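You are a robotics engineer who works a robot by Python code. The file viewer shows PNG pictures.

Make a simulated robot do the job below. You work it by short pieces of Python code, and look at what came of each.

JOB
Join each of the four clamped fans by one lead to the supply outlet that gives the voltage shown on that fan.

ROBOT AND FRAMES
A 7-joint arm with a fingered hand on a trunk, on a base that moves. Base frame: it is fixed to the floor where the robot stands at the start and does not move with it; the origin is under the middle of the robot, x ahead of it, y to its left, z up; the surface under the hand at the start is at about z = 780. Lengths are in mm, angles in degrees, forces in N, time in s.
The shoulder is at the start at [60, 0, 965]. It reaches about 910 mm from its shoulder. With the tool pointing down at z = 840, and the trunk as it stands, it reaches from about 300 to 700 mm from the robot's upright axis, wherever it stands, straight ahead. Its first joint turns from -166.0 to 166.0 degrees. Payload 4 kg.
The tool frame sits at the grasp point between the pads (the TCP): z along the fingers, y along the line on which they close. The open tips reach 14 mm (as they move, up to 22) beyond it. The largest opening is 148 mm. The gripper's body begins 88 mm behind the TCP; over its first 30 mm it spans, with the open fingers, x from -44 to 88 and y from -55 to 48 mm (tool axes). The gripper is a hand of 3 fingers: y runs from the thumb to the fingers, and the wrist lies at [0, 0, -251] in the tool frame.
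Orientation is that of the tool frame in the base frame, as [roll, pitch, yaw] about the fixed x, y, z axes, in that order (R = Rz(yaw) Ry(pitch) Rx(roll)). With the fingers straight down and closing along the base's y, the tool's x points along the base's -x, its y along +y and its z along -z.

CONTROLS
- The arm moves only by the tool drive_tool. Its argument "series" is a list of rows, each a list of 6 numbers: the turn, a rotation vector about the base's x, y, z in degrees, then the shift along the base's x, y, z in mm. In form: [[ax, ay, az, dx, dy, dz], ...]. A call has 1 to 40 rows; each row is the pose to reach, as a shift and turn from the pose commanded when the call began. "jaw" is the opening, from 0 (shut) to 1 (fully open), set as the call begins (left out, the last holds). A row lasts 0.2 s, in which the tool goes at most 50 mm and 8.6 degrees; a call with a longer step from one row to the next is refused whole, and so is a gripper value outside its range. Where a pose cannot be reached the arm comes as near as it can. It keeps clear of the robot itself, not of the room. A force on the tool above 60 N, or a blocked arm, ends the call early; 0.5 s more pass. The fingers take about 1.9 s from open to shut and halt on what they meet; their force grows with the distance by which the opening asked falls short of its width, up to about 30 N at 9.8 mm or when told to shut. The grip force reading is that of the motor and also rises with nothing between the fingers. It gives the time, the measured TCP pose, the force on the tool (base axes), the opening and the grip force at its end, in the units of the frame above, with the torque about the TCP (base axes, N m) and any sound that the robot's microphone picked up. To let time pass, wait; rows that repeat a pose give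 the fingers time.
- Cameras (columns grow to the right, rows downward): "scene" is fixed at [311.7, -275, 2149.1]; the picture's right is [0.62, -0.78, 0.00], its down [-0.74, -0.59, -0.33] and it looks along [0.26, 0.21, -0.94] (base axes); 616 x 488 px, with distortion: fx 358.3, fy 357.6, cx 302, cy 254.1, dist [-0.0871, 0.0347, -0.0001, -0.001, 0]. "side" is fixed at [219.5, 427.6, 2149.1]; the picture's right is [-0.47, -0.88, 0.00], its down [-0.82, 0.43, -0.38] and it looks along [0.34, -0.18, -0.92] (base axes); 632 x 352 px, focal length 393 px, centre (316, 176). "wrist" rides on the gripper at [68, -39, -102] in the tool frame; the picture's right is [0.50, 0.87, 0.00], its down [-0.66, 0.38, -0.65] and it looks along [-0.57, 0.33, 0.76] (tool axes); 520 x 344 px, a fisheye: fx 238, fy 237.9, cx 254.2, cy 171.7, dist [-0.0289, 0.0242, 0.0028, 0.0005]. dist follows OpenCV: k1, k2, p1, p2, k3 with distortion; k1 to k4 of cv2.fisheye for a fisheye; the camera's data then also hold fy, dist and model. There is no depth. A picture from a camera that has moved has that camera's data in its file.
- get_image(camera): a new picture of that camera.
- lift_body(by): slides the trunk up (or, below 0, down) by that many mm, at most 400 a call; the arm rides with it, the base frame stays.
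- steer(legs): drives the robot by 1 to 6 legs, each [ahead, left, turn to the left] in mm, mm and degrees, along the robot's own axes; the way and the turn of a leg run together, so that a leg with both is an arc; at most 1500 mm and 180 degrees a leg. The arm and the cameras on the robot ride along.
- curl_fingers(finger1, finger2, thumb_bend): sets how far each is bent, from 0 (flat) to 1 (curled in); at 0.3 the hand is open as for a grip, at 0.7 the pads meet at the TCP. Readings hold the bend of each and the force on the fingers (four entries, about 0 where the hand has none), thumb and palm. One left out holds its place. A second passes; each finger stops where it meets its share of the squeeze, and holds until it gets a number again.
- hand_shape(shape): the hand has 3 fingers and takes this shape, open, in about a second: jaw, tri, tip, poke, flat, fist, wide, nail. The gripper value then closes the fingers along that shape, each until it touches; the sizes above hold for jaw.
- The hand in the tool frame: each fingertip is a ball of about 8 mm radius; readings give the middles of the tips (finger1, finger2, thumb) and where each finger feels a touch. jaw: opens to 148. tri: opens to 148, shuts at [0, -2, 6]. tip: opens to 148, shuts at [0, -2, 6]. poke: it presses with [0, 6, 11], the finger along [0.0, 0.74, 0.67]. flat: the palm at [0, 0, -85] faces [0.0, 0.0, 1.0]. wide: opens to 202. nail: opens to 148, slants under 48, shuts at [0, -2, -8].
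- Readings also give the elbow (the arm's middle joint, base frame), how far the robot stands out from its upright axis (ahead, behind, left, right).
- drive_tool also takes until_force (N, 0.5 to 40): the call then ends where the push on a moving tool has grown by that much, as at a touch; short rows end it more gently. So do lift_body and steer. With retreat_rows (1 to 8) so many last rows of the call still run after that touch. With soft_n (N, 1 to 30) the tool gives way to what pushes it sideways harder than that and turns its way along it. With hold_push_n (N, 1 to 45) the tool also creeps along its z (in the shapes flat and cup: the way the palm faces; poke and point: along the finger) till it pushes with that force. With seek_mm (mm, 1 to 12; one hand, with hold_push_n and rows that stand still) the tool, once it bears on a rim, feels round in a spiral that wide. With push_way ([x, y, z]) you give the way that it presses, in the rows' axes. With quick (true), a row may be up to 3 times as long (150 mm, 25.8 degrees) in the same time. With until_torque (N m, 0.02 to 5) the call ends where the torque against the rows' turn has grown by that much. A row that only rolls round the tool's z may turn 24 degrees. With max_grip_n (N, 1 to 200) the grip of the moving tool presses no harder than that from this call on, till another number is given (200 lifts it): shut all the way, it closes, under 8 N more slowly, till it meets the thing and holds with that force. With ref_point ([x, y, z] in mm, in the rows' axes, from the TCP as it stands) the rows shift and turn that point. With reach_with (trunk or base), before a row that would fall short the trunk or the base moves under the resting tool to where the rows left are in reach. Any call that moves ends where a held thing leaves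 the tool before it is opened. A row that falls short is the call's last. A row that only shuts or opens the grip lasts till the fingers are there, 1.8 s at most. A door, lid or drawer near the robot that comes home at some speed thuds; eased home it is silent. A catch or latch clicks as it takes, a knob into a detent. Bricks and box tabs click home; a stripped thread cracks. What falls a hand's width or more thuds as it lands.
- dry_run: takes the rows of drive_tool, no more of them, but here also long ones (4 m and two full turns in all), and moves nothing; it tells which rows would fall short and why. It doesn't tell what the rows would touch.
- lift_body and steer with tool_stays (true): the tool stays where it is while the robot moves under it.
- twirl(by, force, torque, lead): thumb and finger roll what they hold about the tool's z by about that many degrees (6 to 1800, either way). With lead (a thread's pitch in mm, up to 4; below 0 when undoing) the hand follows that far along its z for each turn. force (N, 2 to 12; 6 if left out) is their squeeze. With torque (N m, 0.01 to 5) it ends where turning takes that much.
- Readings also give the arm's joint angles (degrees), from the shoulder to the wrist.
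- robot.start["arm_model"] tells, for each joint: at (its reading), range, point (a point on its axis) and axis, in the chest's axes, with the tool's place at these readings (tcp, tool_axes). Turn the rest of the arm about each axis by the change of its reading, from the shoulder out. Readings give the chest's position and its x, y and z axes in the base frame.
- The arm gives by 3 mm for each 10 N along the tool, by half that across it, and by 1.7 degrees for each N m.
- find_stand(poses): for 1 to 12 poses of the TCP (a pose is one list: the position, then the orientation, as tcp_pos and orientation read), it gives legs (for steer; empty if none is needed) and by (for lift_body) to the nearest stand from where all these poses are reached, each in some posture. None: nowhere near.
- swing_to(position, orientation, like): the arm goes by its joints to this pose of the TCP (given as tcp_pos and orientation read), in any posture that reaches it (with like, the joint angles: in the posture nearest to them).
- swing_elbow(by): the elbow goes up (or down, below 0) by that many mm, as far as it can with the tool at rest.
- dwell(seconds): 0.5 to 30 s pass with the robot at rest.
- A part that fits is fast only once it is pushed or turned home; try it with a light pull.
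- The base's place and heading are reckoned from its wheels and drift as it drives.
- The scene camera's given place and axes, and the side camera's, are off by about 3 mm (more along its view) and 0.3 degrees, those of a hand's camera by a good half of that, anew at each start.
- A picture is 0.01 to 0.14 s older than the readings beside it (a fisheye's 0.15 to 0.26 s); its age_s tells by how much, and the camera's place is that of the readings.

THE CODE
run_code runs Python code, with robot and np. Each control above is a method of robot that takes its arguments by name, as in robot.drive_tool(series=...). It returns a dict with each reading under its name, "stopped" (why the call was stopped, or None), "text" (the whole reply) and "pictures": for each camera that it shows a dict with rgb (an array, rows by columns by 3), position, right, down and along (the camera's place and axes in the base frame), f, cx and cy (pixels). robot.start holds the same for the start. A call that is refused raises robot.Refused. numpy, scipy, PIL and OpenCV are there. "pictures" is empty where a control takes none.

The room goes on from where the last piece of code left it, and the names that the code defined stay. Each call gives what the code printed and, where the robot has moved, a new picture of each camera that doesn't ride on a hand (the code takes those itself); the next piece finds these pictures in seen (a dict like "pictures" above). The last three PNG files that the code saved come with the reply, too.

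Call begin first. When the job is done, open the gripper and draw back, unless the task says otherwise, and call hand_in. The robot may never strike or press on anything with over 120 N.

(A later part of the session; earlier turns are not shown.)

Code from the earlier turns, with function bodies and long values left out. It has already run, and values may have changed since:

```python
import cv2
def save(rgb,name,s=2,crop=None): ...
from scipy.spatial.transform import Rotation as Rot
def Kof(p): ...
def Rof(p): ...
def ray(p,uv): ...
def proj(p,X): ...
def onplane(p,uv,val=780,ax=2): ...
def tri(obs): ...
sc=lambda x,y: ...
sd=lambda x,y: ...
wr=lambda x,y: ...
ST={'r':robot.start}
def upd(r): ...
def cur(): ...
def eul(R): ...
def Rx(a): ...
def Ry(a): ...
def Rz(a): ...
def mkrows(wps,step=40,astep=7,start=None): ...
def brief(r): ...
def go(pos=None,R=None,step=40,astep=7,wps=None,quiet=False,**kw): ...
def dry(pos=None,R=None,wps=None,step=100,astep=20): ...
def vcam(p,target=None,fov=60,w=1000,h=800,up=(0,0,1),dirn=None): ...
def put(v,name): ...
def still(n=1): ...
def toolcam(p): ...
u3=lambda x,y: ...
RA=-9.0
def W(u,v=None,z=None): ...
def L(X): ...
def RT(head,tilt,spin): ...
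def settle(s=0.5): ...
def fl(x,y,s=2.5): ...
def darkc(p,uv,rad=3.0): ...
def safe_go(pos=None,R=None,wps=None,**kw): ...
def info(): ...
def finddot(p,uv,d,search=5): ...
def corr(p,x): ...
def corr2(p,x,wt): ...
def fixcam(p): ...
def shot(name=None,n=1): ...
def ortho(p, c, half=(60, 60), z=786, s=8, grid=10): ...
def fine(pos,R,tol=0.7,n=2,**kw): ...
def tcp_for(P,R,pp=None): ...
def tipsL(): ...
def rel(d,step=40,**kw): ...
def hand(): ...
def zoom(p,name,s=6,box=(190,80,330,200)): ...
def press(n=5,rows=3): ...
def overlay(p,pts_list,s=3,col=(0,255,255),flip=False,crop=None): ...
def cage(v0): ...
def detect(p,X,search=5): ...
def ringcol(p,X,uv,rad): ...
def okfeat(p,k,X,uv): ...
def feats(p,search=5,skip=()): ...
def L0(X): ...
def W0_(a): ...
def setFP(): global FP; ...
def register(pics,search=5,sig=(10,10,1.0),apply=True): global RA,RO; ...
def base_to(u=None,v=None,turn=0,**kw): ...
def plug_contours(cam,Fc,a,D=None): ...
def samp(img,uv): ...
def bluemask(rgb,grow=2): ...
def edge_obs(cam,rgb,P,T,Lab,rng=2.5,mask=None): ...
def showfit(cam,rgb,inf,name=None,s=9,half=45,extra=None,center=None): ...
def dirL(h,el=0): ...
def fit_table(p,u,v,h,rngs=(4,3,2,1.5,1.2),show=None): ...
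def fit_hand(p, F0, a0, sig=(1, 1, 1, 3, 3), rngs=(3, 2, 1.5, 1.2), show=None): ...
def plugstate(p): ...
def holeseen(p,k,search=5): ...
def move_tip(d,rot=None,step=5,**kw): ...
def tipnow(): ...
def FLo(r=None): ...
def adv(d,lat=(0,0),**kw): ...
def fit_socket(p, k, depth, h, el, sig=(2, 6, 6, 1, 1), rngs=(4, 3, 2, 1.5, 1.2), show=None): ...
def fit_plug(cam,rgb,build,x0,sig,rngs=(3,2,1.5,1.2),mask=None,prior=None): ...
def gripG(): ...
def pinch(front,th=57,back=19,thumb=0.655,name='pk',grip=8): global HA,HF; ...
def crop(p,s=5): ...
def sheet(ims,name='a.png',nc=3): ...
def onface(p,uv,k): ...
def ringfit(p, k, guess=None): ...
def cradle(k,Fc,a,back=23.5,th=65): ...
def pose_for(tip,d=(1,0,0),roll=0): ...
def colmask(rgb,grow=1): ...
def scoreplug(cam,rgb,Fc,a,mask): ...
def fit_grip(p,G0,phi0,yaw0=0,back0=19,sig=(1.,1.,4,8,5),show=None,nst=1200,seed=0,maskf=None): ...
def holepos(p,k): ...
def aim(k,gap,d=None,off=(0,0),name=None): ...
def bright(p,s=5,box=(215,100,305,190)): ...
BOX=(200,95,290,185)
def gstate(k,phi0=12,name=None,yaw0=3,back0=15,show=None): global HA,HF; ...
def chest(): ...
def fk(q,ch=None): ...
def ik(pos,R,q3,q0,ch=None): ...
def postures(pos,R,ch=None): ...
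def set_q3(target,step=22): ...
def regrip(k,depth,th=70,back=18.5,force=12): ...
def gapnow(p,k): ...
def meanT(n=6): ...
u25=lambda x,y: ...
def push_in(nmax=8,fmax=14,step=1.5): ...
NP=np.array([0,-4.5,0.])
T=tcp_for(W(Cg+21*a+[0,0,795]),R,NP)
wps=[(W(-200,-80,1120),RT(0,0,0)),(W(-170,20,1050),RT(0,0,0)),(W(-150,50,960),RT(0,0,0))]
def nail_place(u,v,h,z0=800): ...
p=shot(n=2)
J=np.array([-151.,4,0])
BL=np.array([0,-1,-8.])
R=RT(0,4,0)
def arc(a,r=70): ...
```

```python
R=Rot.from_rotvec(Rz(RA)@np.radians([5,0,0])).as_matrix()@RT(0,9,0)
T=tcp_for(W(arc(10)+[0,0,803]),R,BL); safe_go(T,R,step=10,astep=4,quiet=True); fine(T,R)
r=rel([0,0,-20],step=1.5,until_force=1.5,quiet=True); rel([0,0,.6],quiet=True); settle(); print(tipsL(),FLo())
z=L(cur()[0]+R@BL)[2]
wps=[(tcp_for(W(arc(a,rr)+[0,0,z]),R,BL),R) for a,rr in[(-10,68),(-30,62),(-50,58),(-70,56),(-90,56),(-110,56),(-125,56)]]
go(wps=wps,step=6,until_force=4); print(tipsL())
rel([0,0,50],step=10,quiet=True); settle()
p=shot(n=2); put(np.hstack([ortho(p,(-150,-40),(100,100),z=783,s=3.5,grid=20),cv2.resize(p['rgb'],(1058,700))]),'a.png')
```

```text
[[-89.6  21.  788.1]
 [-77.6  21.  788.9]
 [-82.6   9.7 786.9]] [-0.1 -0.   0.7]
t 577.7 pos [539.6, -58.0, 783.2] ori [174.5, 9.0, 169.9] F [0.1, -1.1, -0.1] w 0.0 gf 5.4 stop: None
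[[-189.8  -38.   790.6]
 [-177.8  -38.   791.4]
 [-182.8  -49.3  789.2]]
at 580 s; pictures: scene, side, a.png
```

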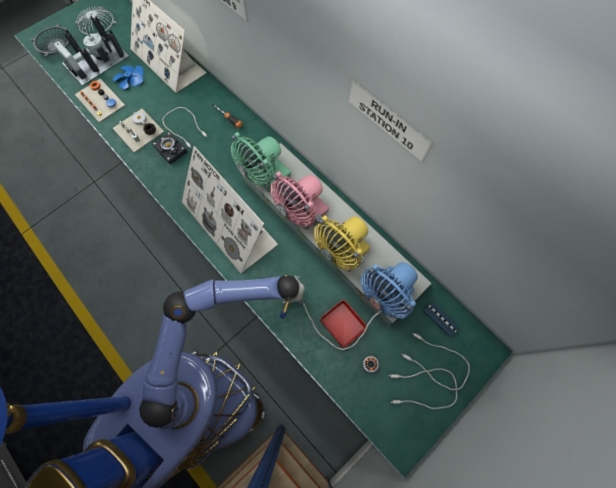

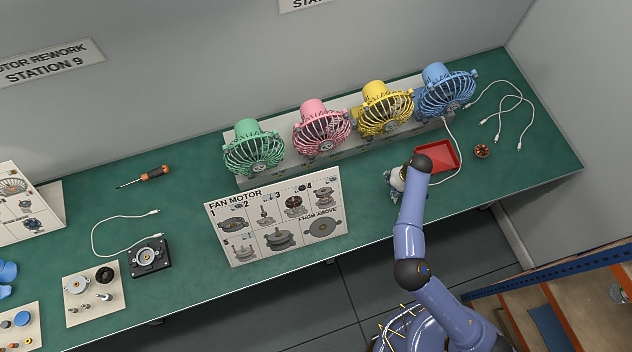

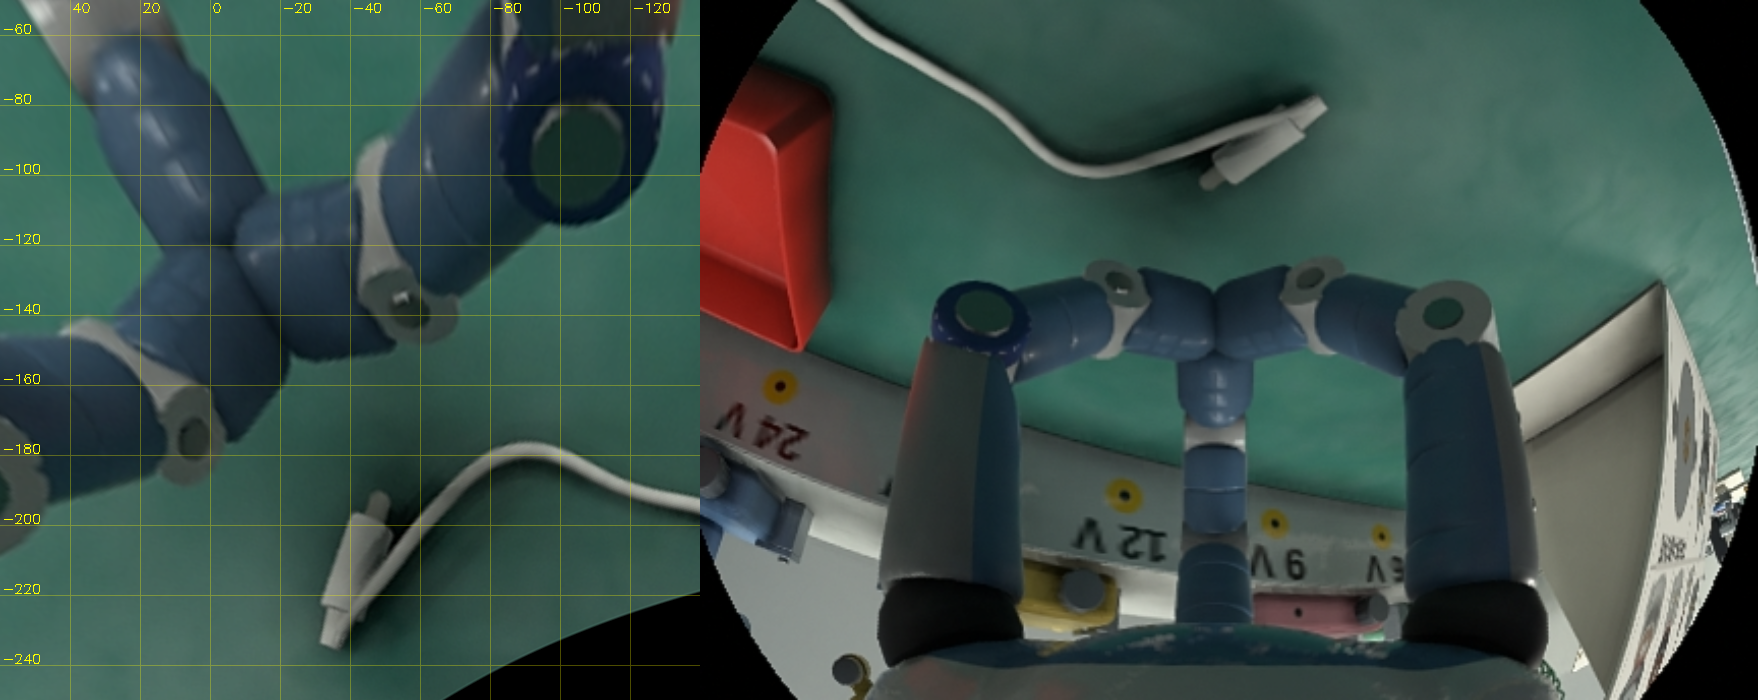

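```python
def nail_pick(x,back=15,jaw=0.19,slide=0,view=True,sg=0):
    x=np.array(x,float)
    upd(robot.drive_tool(series=still(3),jaw=jaw,max_grip_n=8))
    R=RT(x[2]+sg,0,0); a=dirL(x[2]); Cg=np.array([x[0],x[1],0])-back*a
    safe_go(tcp_for(W(Cg+[0,0,825]),R,NP),R,step=15,astep=6,quiet=True); settle()
    p=shot(n=2); x1,inf=fit_table(p,*x); ims=[ortho(p,Cg[:2],(50,50),z=786,s=4.5)]
    if inf['n']>=25: x=x1
    R=RT(x[2]+sg,0,0); a=dirL(x[2]); Cg=np.array([x[0],x[1],0])-back*a
    T=tcp_for(W(Cg+slide*a+[0,0,793]),R,NP); go(T,R,step=8,quiet=True); fine(T,R)
    r=rel([0,0,-18],step=1.5,until_force=2.5,quiet=True); print('down',r['stopped'] is not None,L(cur()[0]))
    if slide:
        rel([0,0,1.2],quiet=True); rel(-slide*a,step=2,quiet=True); settle(); rel([0,0,-6],step=1,until_force=2.5,quiet=True)
    ims.append(bright(shot(),box=BOX))
    upd(robot.drive_tool(series=still(8),jaw=0,max_grip_n=5,hold_push_n=3)); hand()
    rel([0,0,24],step=6,quiet=True); settle(); hand()
    ims.append(bright(shot(),box=BOX)); put(np.hstack([i[:450] for i in ims]),'a.png')
x,inf=fit_table(p,-201,-45,-22,show='b.png')
nail_pick(x,back=14,jaw=0.2)
```

```text
table fit: front [-201.7, -47.2, -19.0] 67 0.25
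table fit: front [-202.4, -47.1, -18.9] 66 0.21
down True [-214.1  -38.7  780.1]
tips [[12.5, 8.3, -9.3], [-13.4, 8.4, -10.1], [0.5, -15.1, -8.9]] bend [0.72, 0.72, 0.59] ff [2.7, 0.8, 0.1, 0.0, 2.4, 0.1] gf 4.7 F [0.2, 0.7, 0.8] touch [[9.9, 2.6, -8.1], [-12.8, 1.3, -8.0], [-0.5, -9.0, -8.3]]
tips [[9.9, 7.3, -9.8], [-13.2, 7.2, -9.8], [0.5, -15.1, -8.9]] bend [0.73, 0.72, 0.6] ff [3.1, 1.2, 0.0, 0.0, 3.3, 0.0] gf 4.8 F [-0.1, 0.0, -0.3] touch [[7.8, 1.7, -6.6], [-10.1, 1.1, -4.4], [-0.4, -9.7, -7.2]]
at 591 s; pictures: scene, side, b.png, a.png
```

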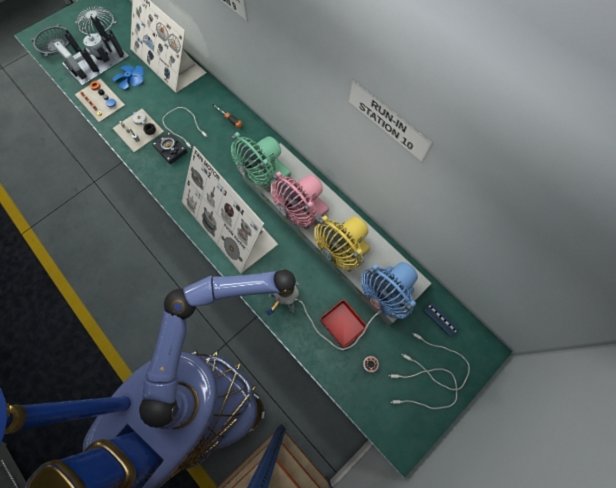

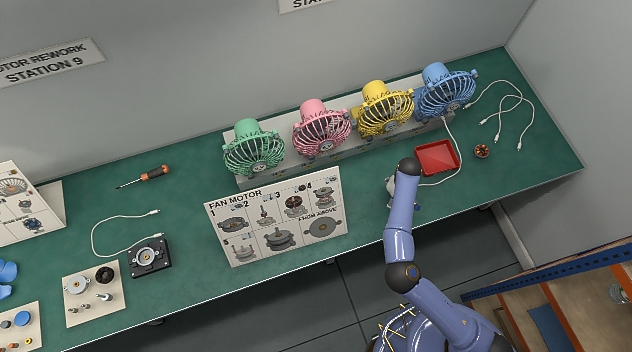

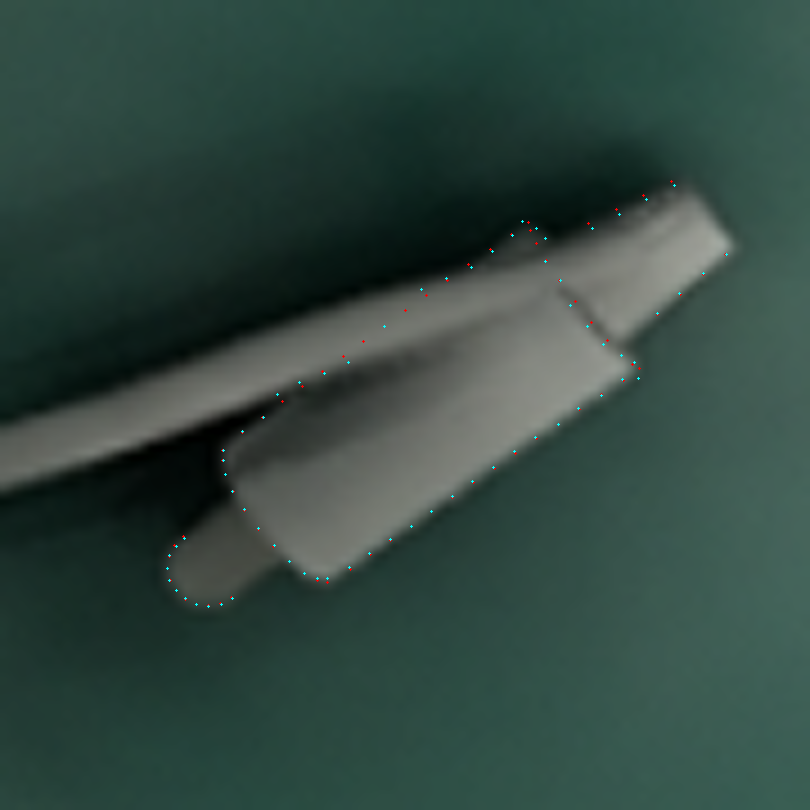

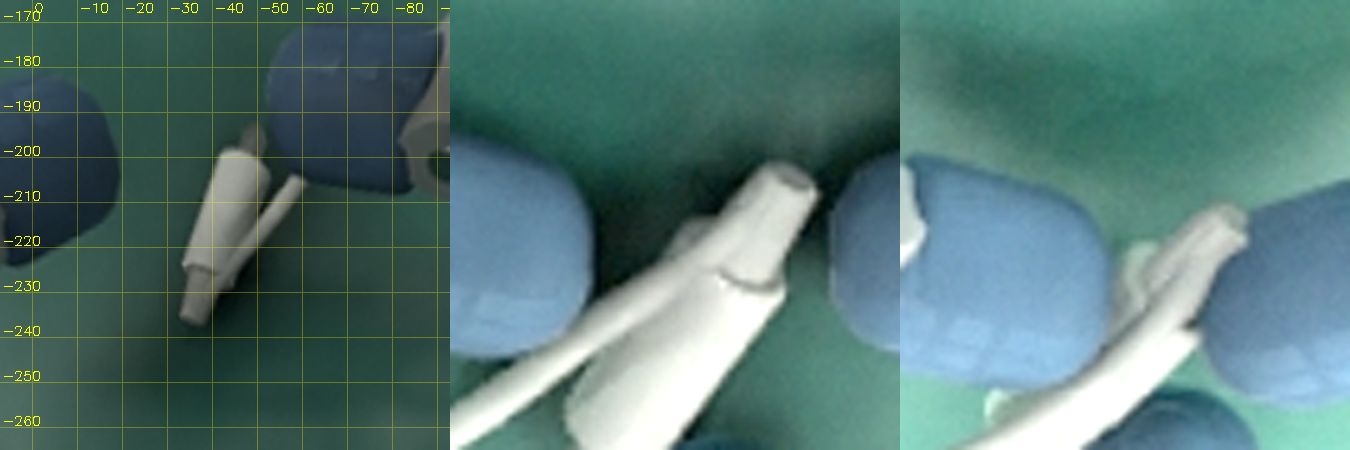

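```python
p=shot(n=2); put(cv2.resize(p['rgb'],None,fx=2.5,fy=2.5,interpolation=cv2.INTER_CUBIC),'a.png'); info()
```

```text
L tcp [-214.4  -36.8  803.5] elbow [-498.7  115.5 1082.4] wrist [-212.9  -36.3 1054.5] q [-31.2, 68.5, -77.6, 78.2, -114.1, -83.2, 74.5] base [-98.0, 16.7, 0.3]
at 591 s; pictures: a.png
```

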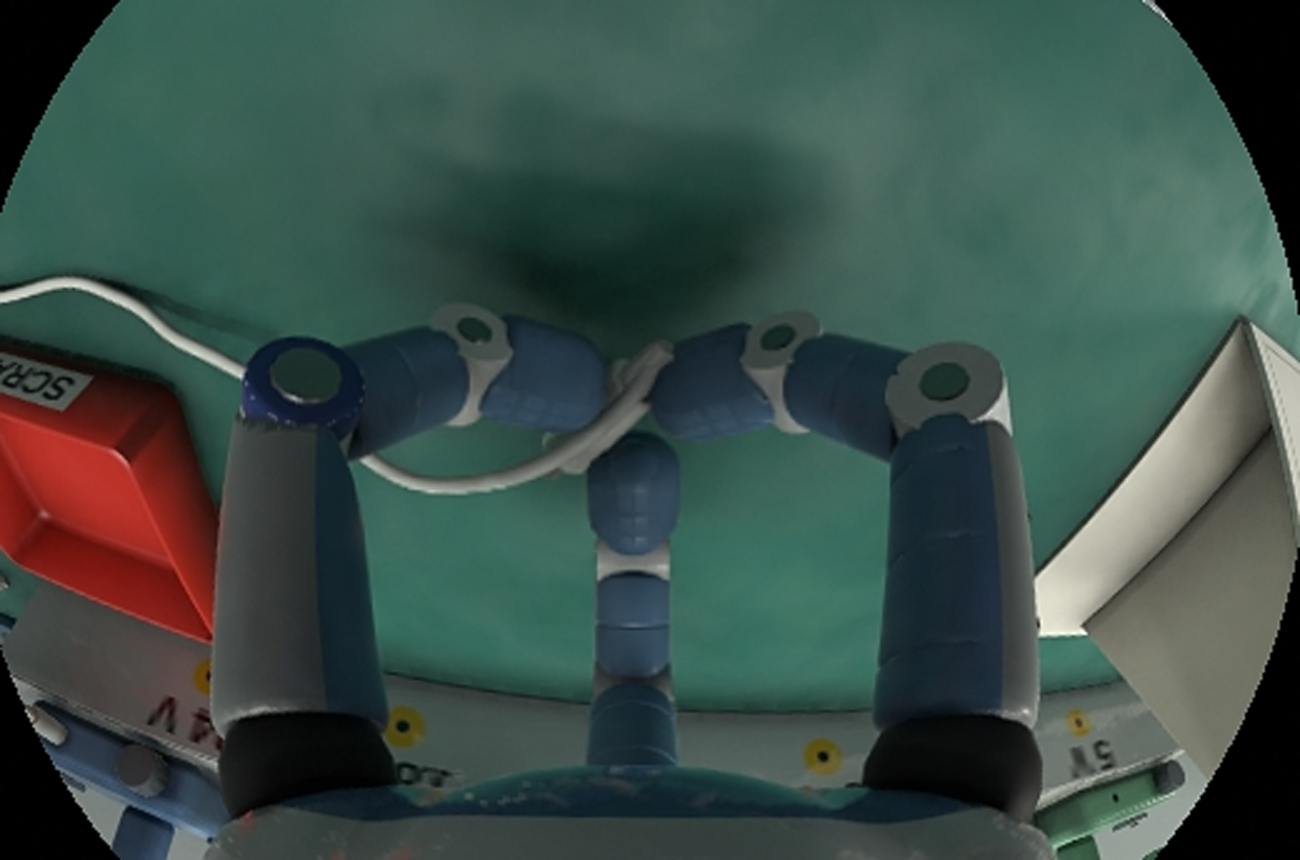

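```python
R=RT(10,0,0); go(tcp_for(W(-222,15,797),R,NP),R,step=6,astep=4,quiet=True); settle(); hand(); i1=shot()['rgb']
r=rel([0,0,-22],step=1.5,until_force=2,quiet=True); print(r['stopped'] is not None,L(cur()[0]))
upd(robot.drive_tool(series=still(6),jaw=0.25)); i2=shot()['rgb']; rel([0,0,50],step=6,quiet=True); settle()
p=shot(n=2); put(np.hstack([np.vstack([i1,i2]),ortho(p,(-220,-10),(86,86),z=784,s=4,grid=20)]),'a.png')
```

```text
tips [[9.9, 7.3, -9.8], [-13.2, 7.2, -9.8], [0.5, -15.1, -8.9]] bend [0.73, 0.72, 0.6] ff [2.9, 1.1, 0.1, 0.0, 3.2, 0.0] gf 5.3 F [0.6, -0.4, -0.5] touch [[7.5, 2.5, -7.2], [-9.5, 0.6, -3.9], [-1.3, -9.8, -7.6]]
True [-222.9   17.7  780.6]
at 602 s; pictures: scene, side, a.png
```

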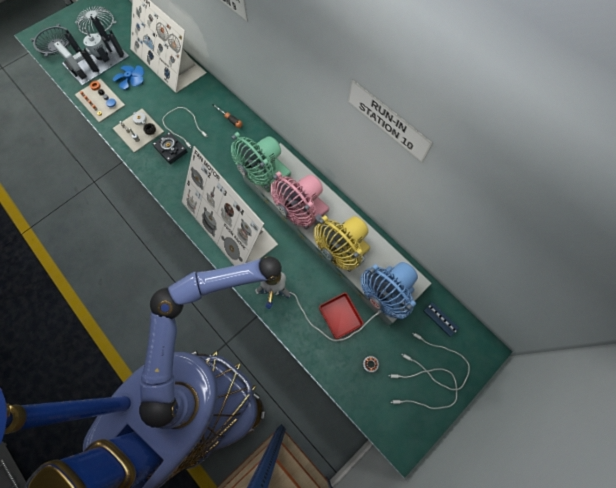

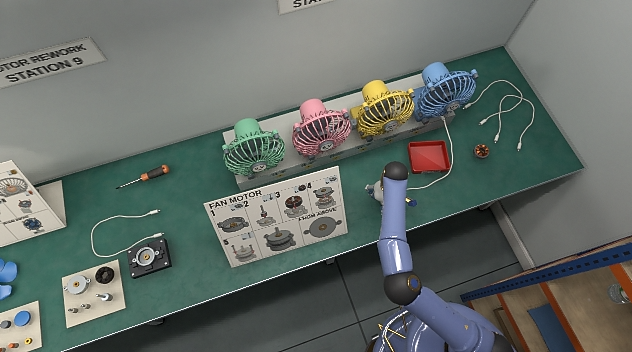

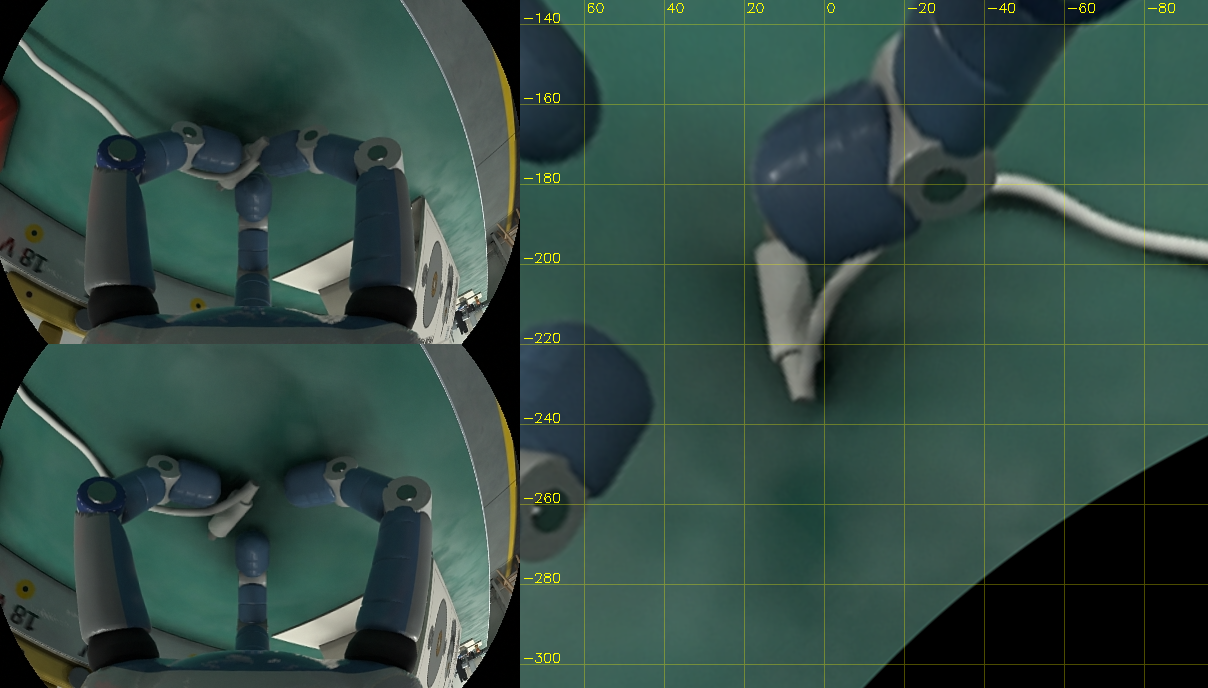

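```python
x,inf=fit_table(p,-196,12,9,show='b.png')
nail_pick(x,back=7,jaw=0.18,slide=26)
```

```text
table fit: front [-199.1, 10.3, 9.4] 48 0.22
table fit: front [-198.9, 9.0, 9.2] 67 0.23
down True [-180.3   16.7  779.4]
tips [[5.8, 3.7, -6.4], [-4.6, -0.2, -7.1], [-0.2, -15.5, -7.9]] bend [0.74, 0.76, 0.59] ff [0.1, 0.0, 0.0, 0.0, 4.4, 0.0] gf 5.0 F [1.0, 0.0, 2.0] touch [None, None, [0.8, -11.1, -5.7]]
tips [[6.1, 1.3, -6.9], [-5.0, -1.2, -8.2], [0.8, -13.4, -9.1]] bend [0.75, 0.76, 0.6] ff [0.0, 0.1, 0.0, 0.0, 0.1, 0.1] gf 4.5 F [-0.7, -0.1, 0.7] touch None
at 620 s; pictures: scene, side, b.png, a.png
```

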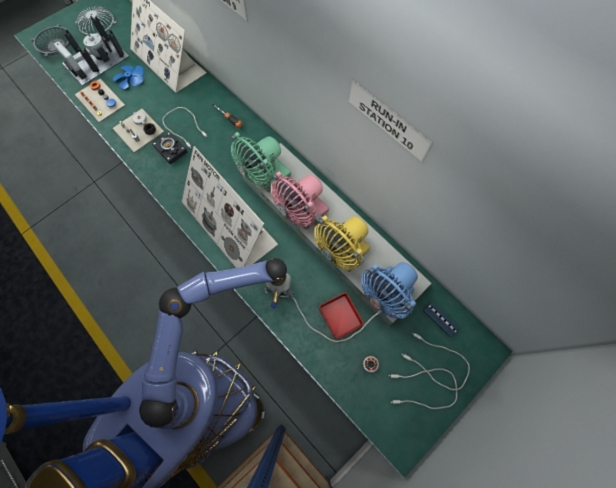

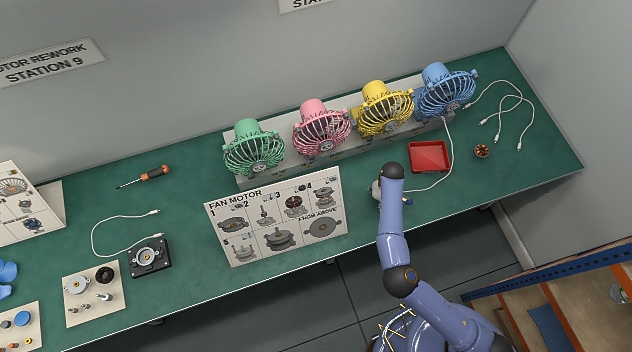

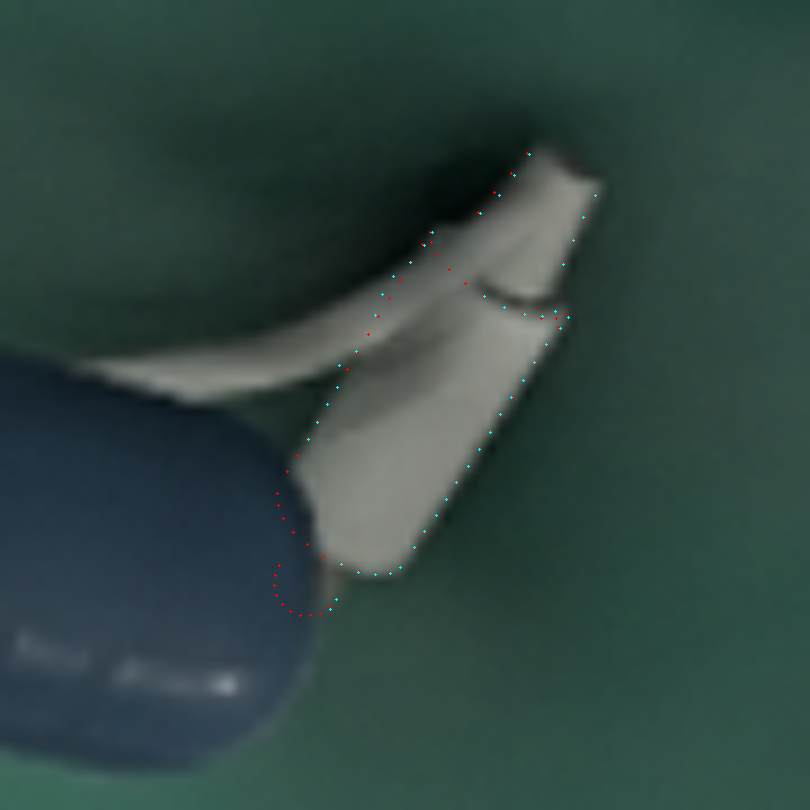

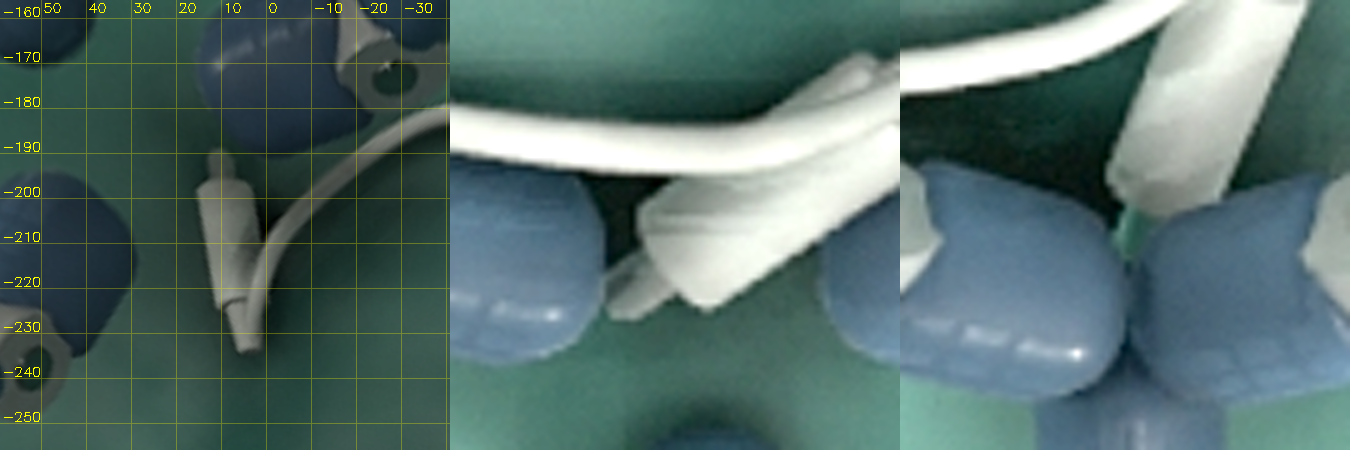

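```python
upd(robot.drive_tool(series=still(3),jaw=0.3))
safe_go(W(-190,-20,880),RT(-40,0,0),step=15,astep=6,quiet=True); settle(); info()
p=shot(n=2); put(np.hstack([ortho(p,(-200,-40),(100,120),z=785,s=3.5,grid=20),cv2.resize(p['rgb'],(1058,700))]),'a.png')
```

```text
L tcp [-189.7  -19.2  881.7] elbow [-495.8   91.6 1100.2] wrist [-189.2  -18.5 1132.7] q [-27.1, 65.1, -80.1, 63.4, -116.7, -92.9, 104.2] base [-98.0, 16.7, 0.3]
at 624 s; pictures: scene, side, a.png
```

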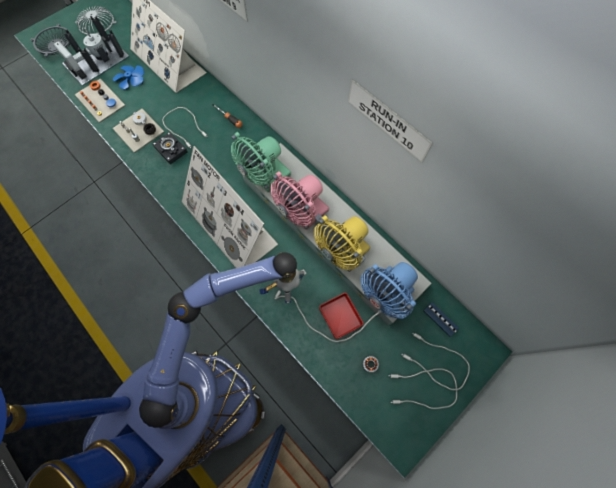

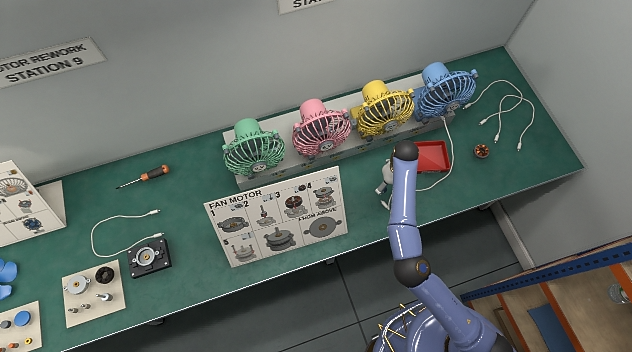

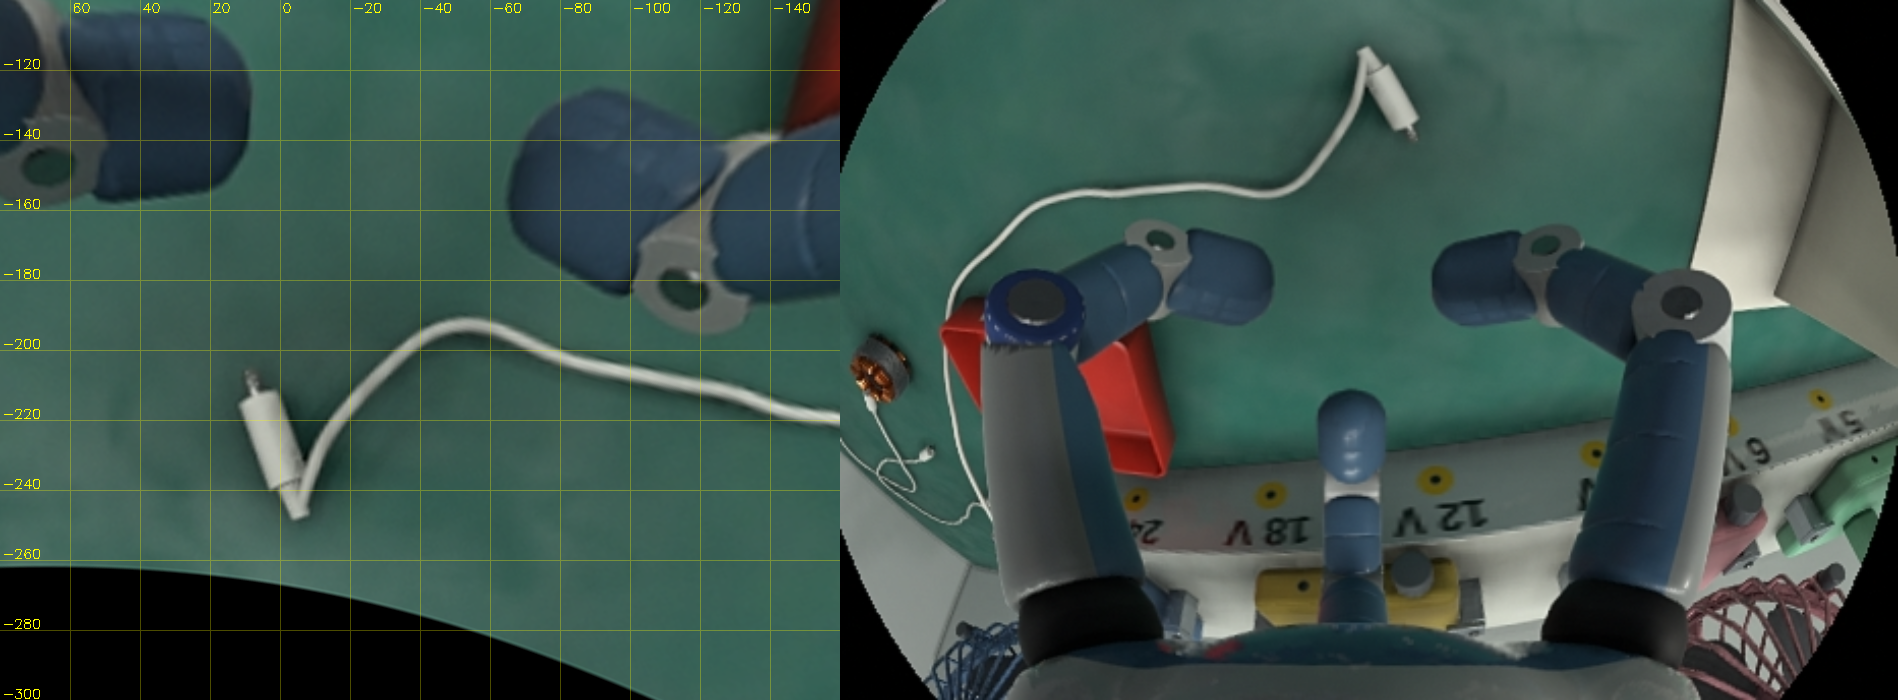

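```python
x,inf=fit_table(p,-213,6,19)
safe_go(wps=[(W(-200,-20,885),RT(30,0,0)),(W(-210,-10,875),RT(0,10,-90))],quiet=True)
upd(robot.hand_shape(shape='poke')); hand()
PK=np.array(ST['r']['fingertips'][2]); R=RT(0,28,-90)
safe_go(tcp_for(W(-209,-10,812),R,PK),R,step=12,quiet=True); settle(); print(tipsL()); info()
p=shot(n=2); put(np.hstack([ortho(p,(-220,-10),(70,70),z=785,s=5,grid=10),cv2.resize(p['rgb'],(1058,700))]),'a.png')
```

```text
table fit: front [-214.4, 6.0, 20.2] 64 0.29
tips [[15.1, 8.7, -30.4], [-14.9, 8.2, -29.6], [-0.5, 2.5, 4.9]] bend [0.78, 0.78, 0.92] ff [0.0, 0.1, 0.0, 0.0, 0.0, 0.1] gf 0.1 F [-0.5, 0.0, 1.4] touch None
[[-233.2  -26.9  843.2]
 [-232.3    6.6  842.8]
 [-205.9  -10.   813.4]]
L tcp [-208.9  -10.4  818.8] elbow [-585.4  109.2 1197.3] wrist [-326.8  -11.8 1040.4] q [-41.6, 43.3, -59.9, 107.9, -109.8, -34.7, -48.1] base [-98.0, 16.7, 0.3]
at 631 s; pictures: scene, side, a.png
```

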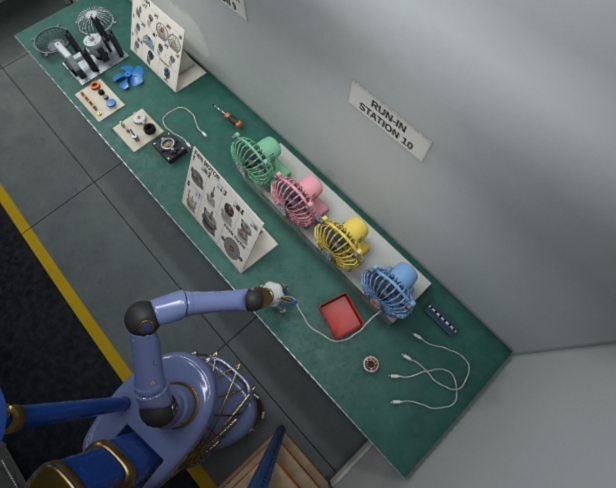

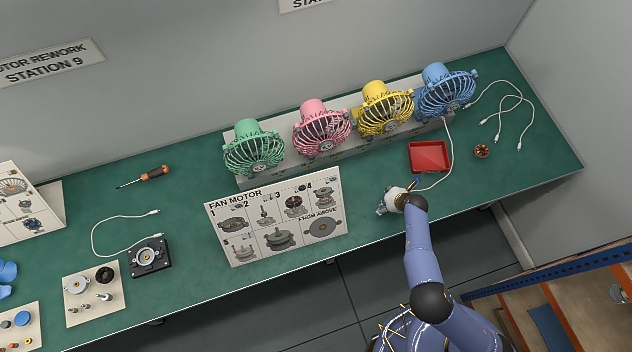

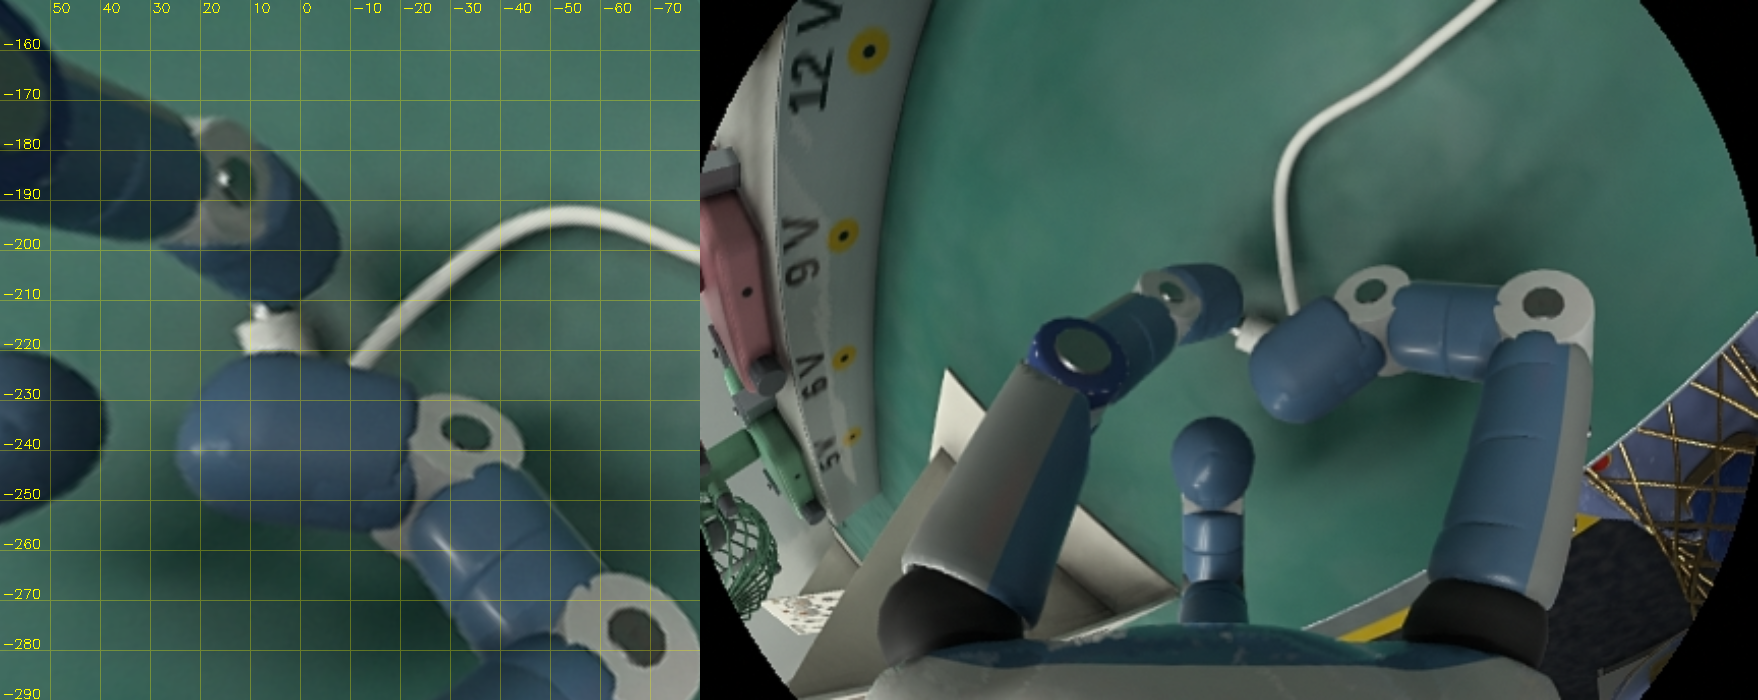

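```python
PK=np.array(ST['r']['fingertips'][2]); J=np.array([-247.,-5,0])
T=tcp_for(W(-211,-10,795),R,PK); go(T,R,step=8,quiet=True); fine(T,R)
r=rel([0,0,-12],step=1.2,until_force=1.5,quiet=True); rel([0,0,.8],quiet=True); settle(); print(tipsL()[2],FLo())
z=tipsL()[2][2]
wps=[(tcp_for(W(J+rr*dirL(a)+[0,dv,z]),R,PK),R) for a,rr,dv in[(8,35,2),(25,33,5),(42,32,8),(58,32,11)]]
go(wps=wps,step=3,until_force=3,quiet=True); print(tipsL()[2],FLo())
rel([3,-3,3],quiet=True); rel([10,-25,50],step=10,quiet=True); settle()
p=shot(n=2); put(np.hstack([ortho(p,(-230,0),(70,70),z=785,s=5,grid=10),cv2.resize(p['rgb'],(1058,700))]),'a.png')
```

```text
[-213.1  -12.2  789.2] [-0.5  0.   0.1]
[-229.5   33.1  789.7] [ 0.2 -0.4  0. ]
at 643 s; pictures: scene, side, a.png
```

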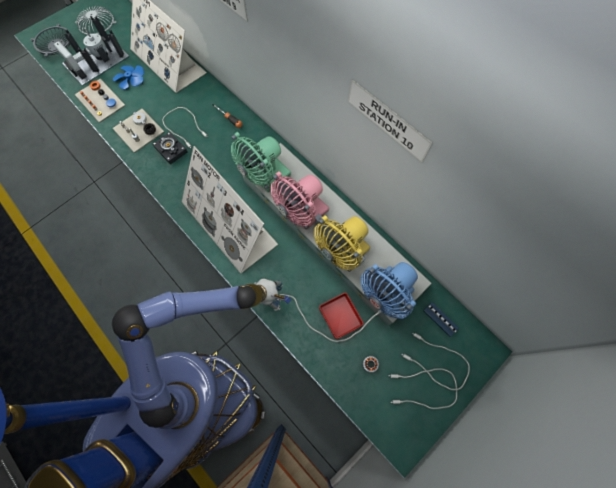

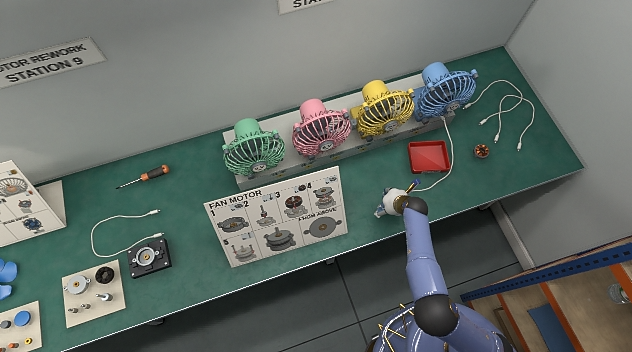

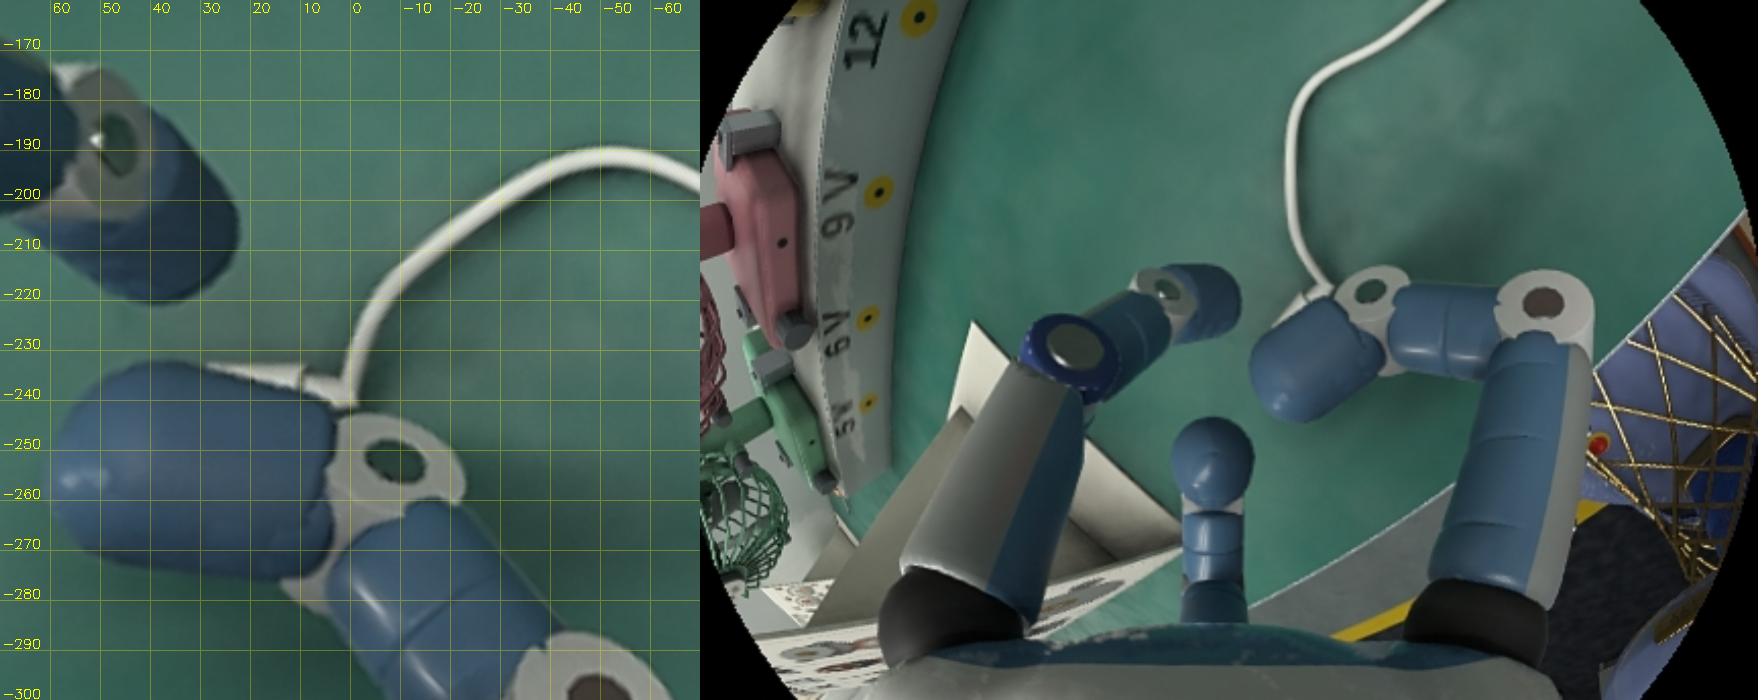

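```python
safe_go(W(-235,10,870),RT(88,0,0),quiet=True)
upd(robot.hand_shape(shape='nail')); upd(robot.drive_tool(series=still(8),jaw=0.25,max_grip_n=8)); settle(); info()
p=shot(n=2); put(ortho(p,(-230,10),(60,60),z=786,s=5,grid=10),'b.png'); x,inf=fit_table(p,-238,36,88)
```

```text
L tcp [-233.4   10.2  869.2] elbow [-542.1  101.9 1161.2] wrist [-232.1   10.6 1120.2] q [-34.1, 51.9, -64.8, 78.0, -133.6, -78.9, -19.7] base [-98.0, 16.7, 0.3]
table fit: front [-238.1, 33.3, 90.5] 63 0.28
at 650 s; pictures: scene, side, b.png
```

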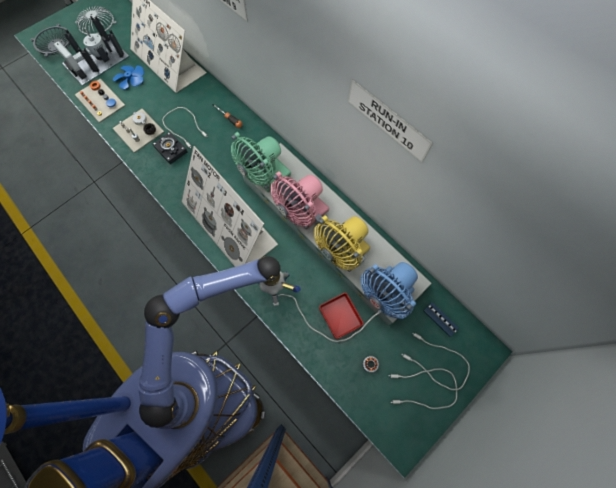

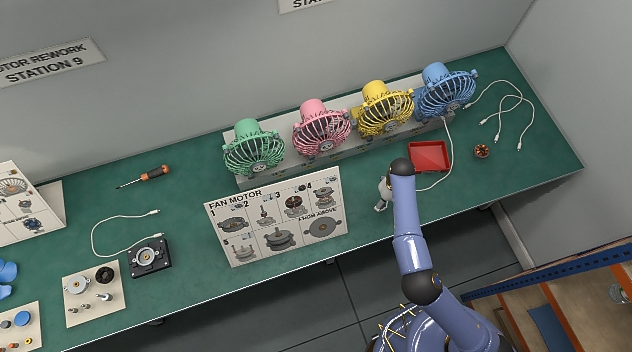

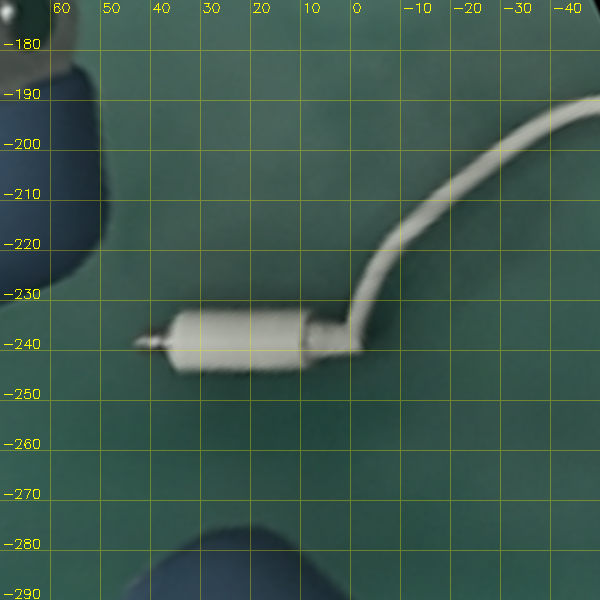

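```python
nail_pick(x,back=13,jaw=0.19)
```

```text
table fit: front [-239.5, 33.1, 90.6] 64 0.26
down True [-243.    18.9  779.8]
tips [[11.8, 6.9, -8.4], [-11.6, 7.4, -9.2], [-0.1, -15.9, -8.7]] bend [0.72, 0.72, 0.59] ff [3.6, 1.7, 0.0, 0.1, 5.3, 0.0] gf 5.0 F [0.1, -0.7, 1.0] touch [[8.8, 2.5, -8.0], [-11.6, -0.3, -8.1], [-0.7, -10.8, -6.3]]
tips [[11.8, 6.9, -8.4], [-11.6, 7.4, -9.2], [-0.2, -15.6, -7.9]] bend [0.72, 0.72, 0.59] ff [3.0, 1.2, 0.0, 0.0, 3.6, 0.1] gf 3.5 F [0.2, -0.5, -0.2] touch [[10.7, 1.9, -8.9], [-11.3, -0.5, -7.3], [-1.1, -10.6, -6.7]]
at 662 s; pictures: scene, side, a.png
```

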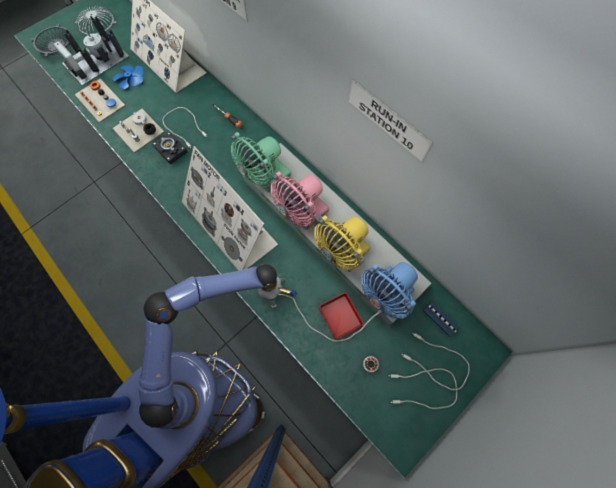

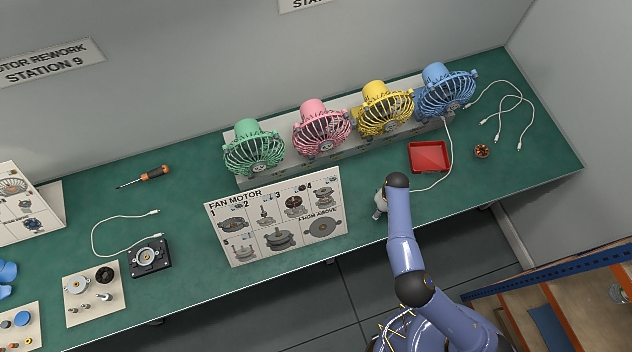

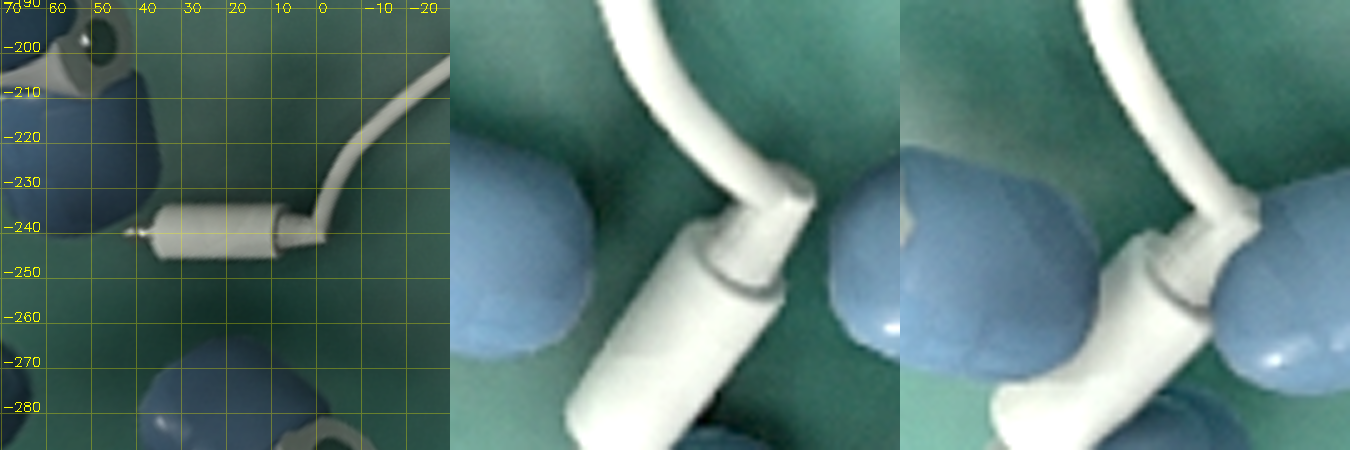

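```python
R=RT(90,0,0)
safe_go(wps=[(W(-243,-60,870),R),(W(-245,-150,960),R),(W(-245,-160,1040),R)],step=15,quiet=True)
r=upd(robot.lift_body(by=90))
safe_go(wps=[(W(-265,-50,1125),RT(100,0,0)),(W(-285,40,1090),RT(110,0,0))],step=12,quiet=True); settle(); hand(); info()
p=shot(); put(cv2.resize(p['rgb'],None,fx=2,fy=2,interpolation=cv2.INTER_CUBIC),'a.png')
```

```text
tips [[11.8, 6.9, -8.4], [-12.8, 7.2, -8.4], [0.5, -16.8, -7.6]] bend [0.72, 0.72, 0.59] ff [2.7, 1.5, 0.0, 0.1, 3.7, 0.1] gf 3.3 F [0.1, -0.4, -0.6] touch [[11.3, 2.9, -8.0], [-11.8, -0.5, -7.7], [-1.0, -9.5, -6.7]]
L tcp [-286.2   39.8 1090.1] elbow [-604.8   87.7 1316.7] wrist [-287.    40.5 1341.1] q [-43.0, 36.4, -67.7, 75.3, -146.7, -89.0, -31.7] base [-98.0, 16.7, 0.3]
at 674 s; pictures: scene, side, a.png
```

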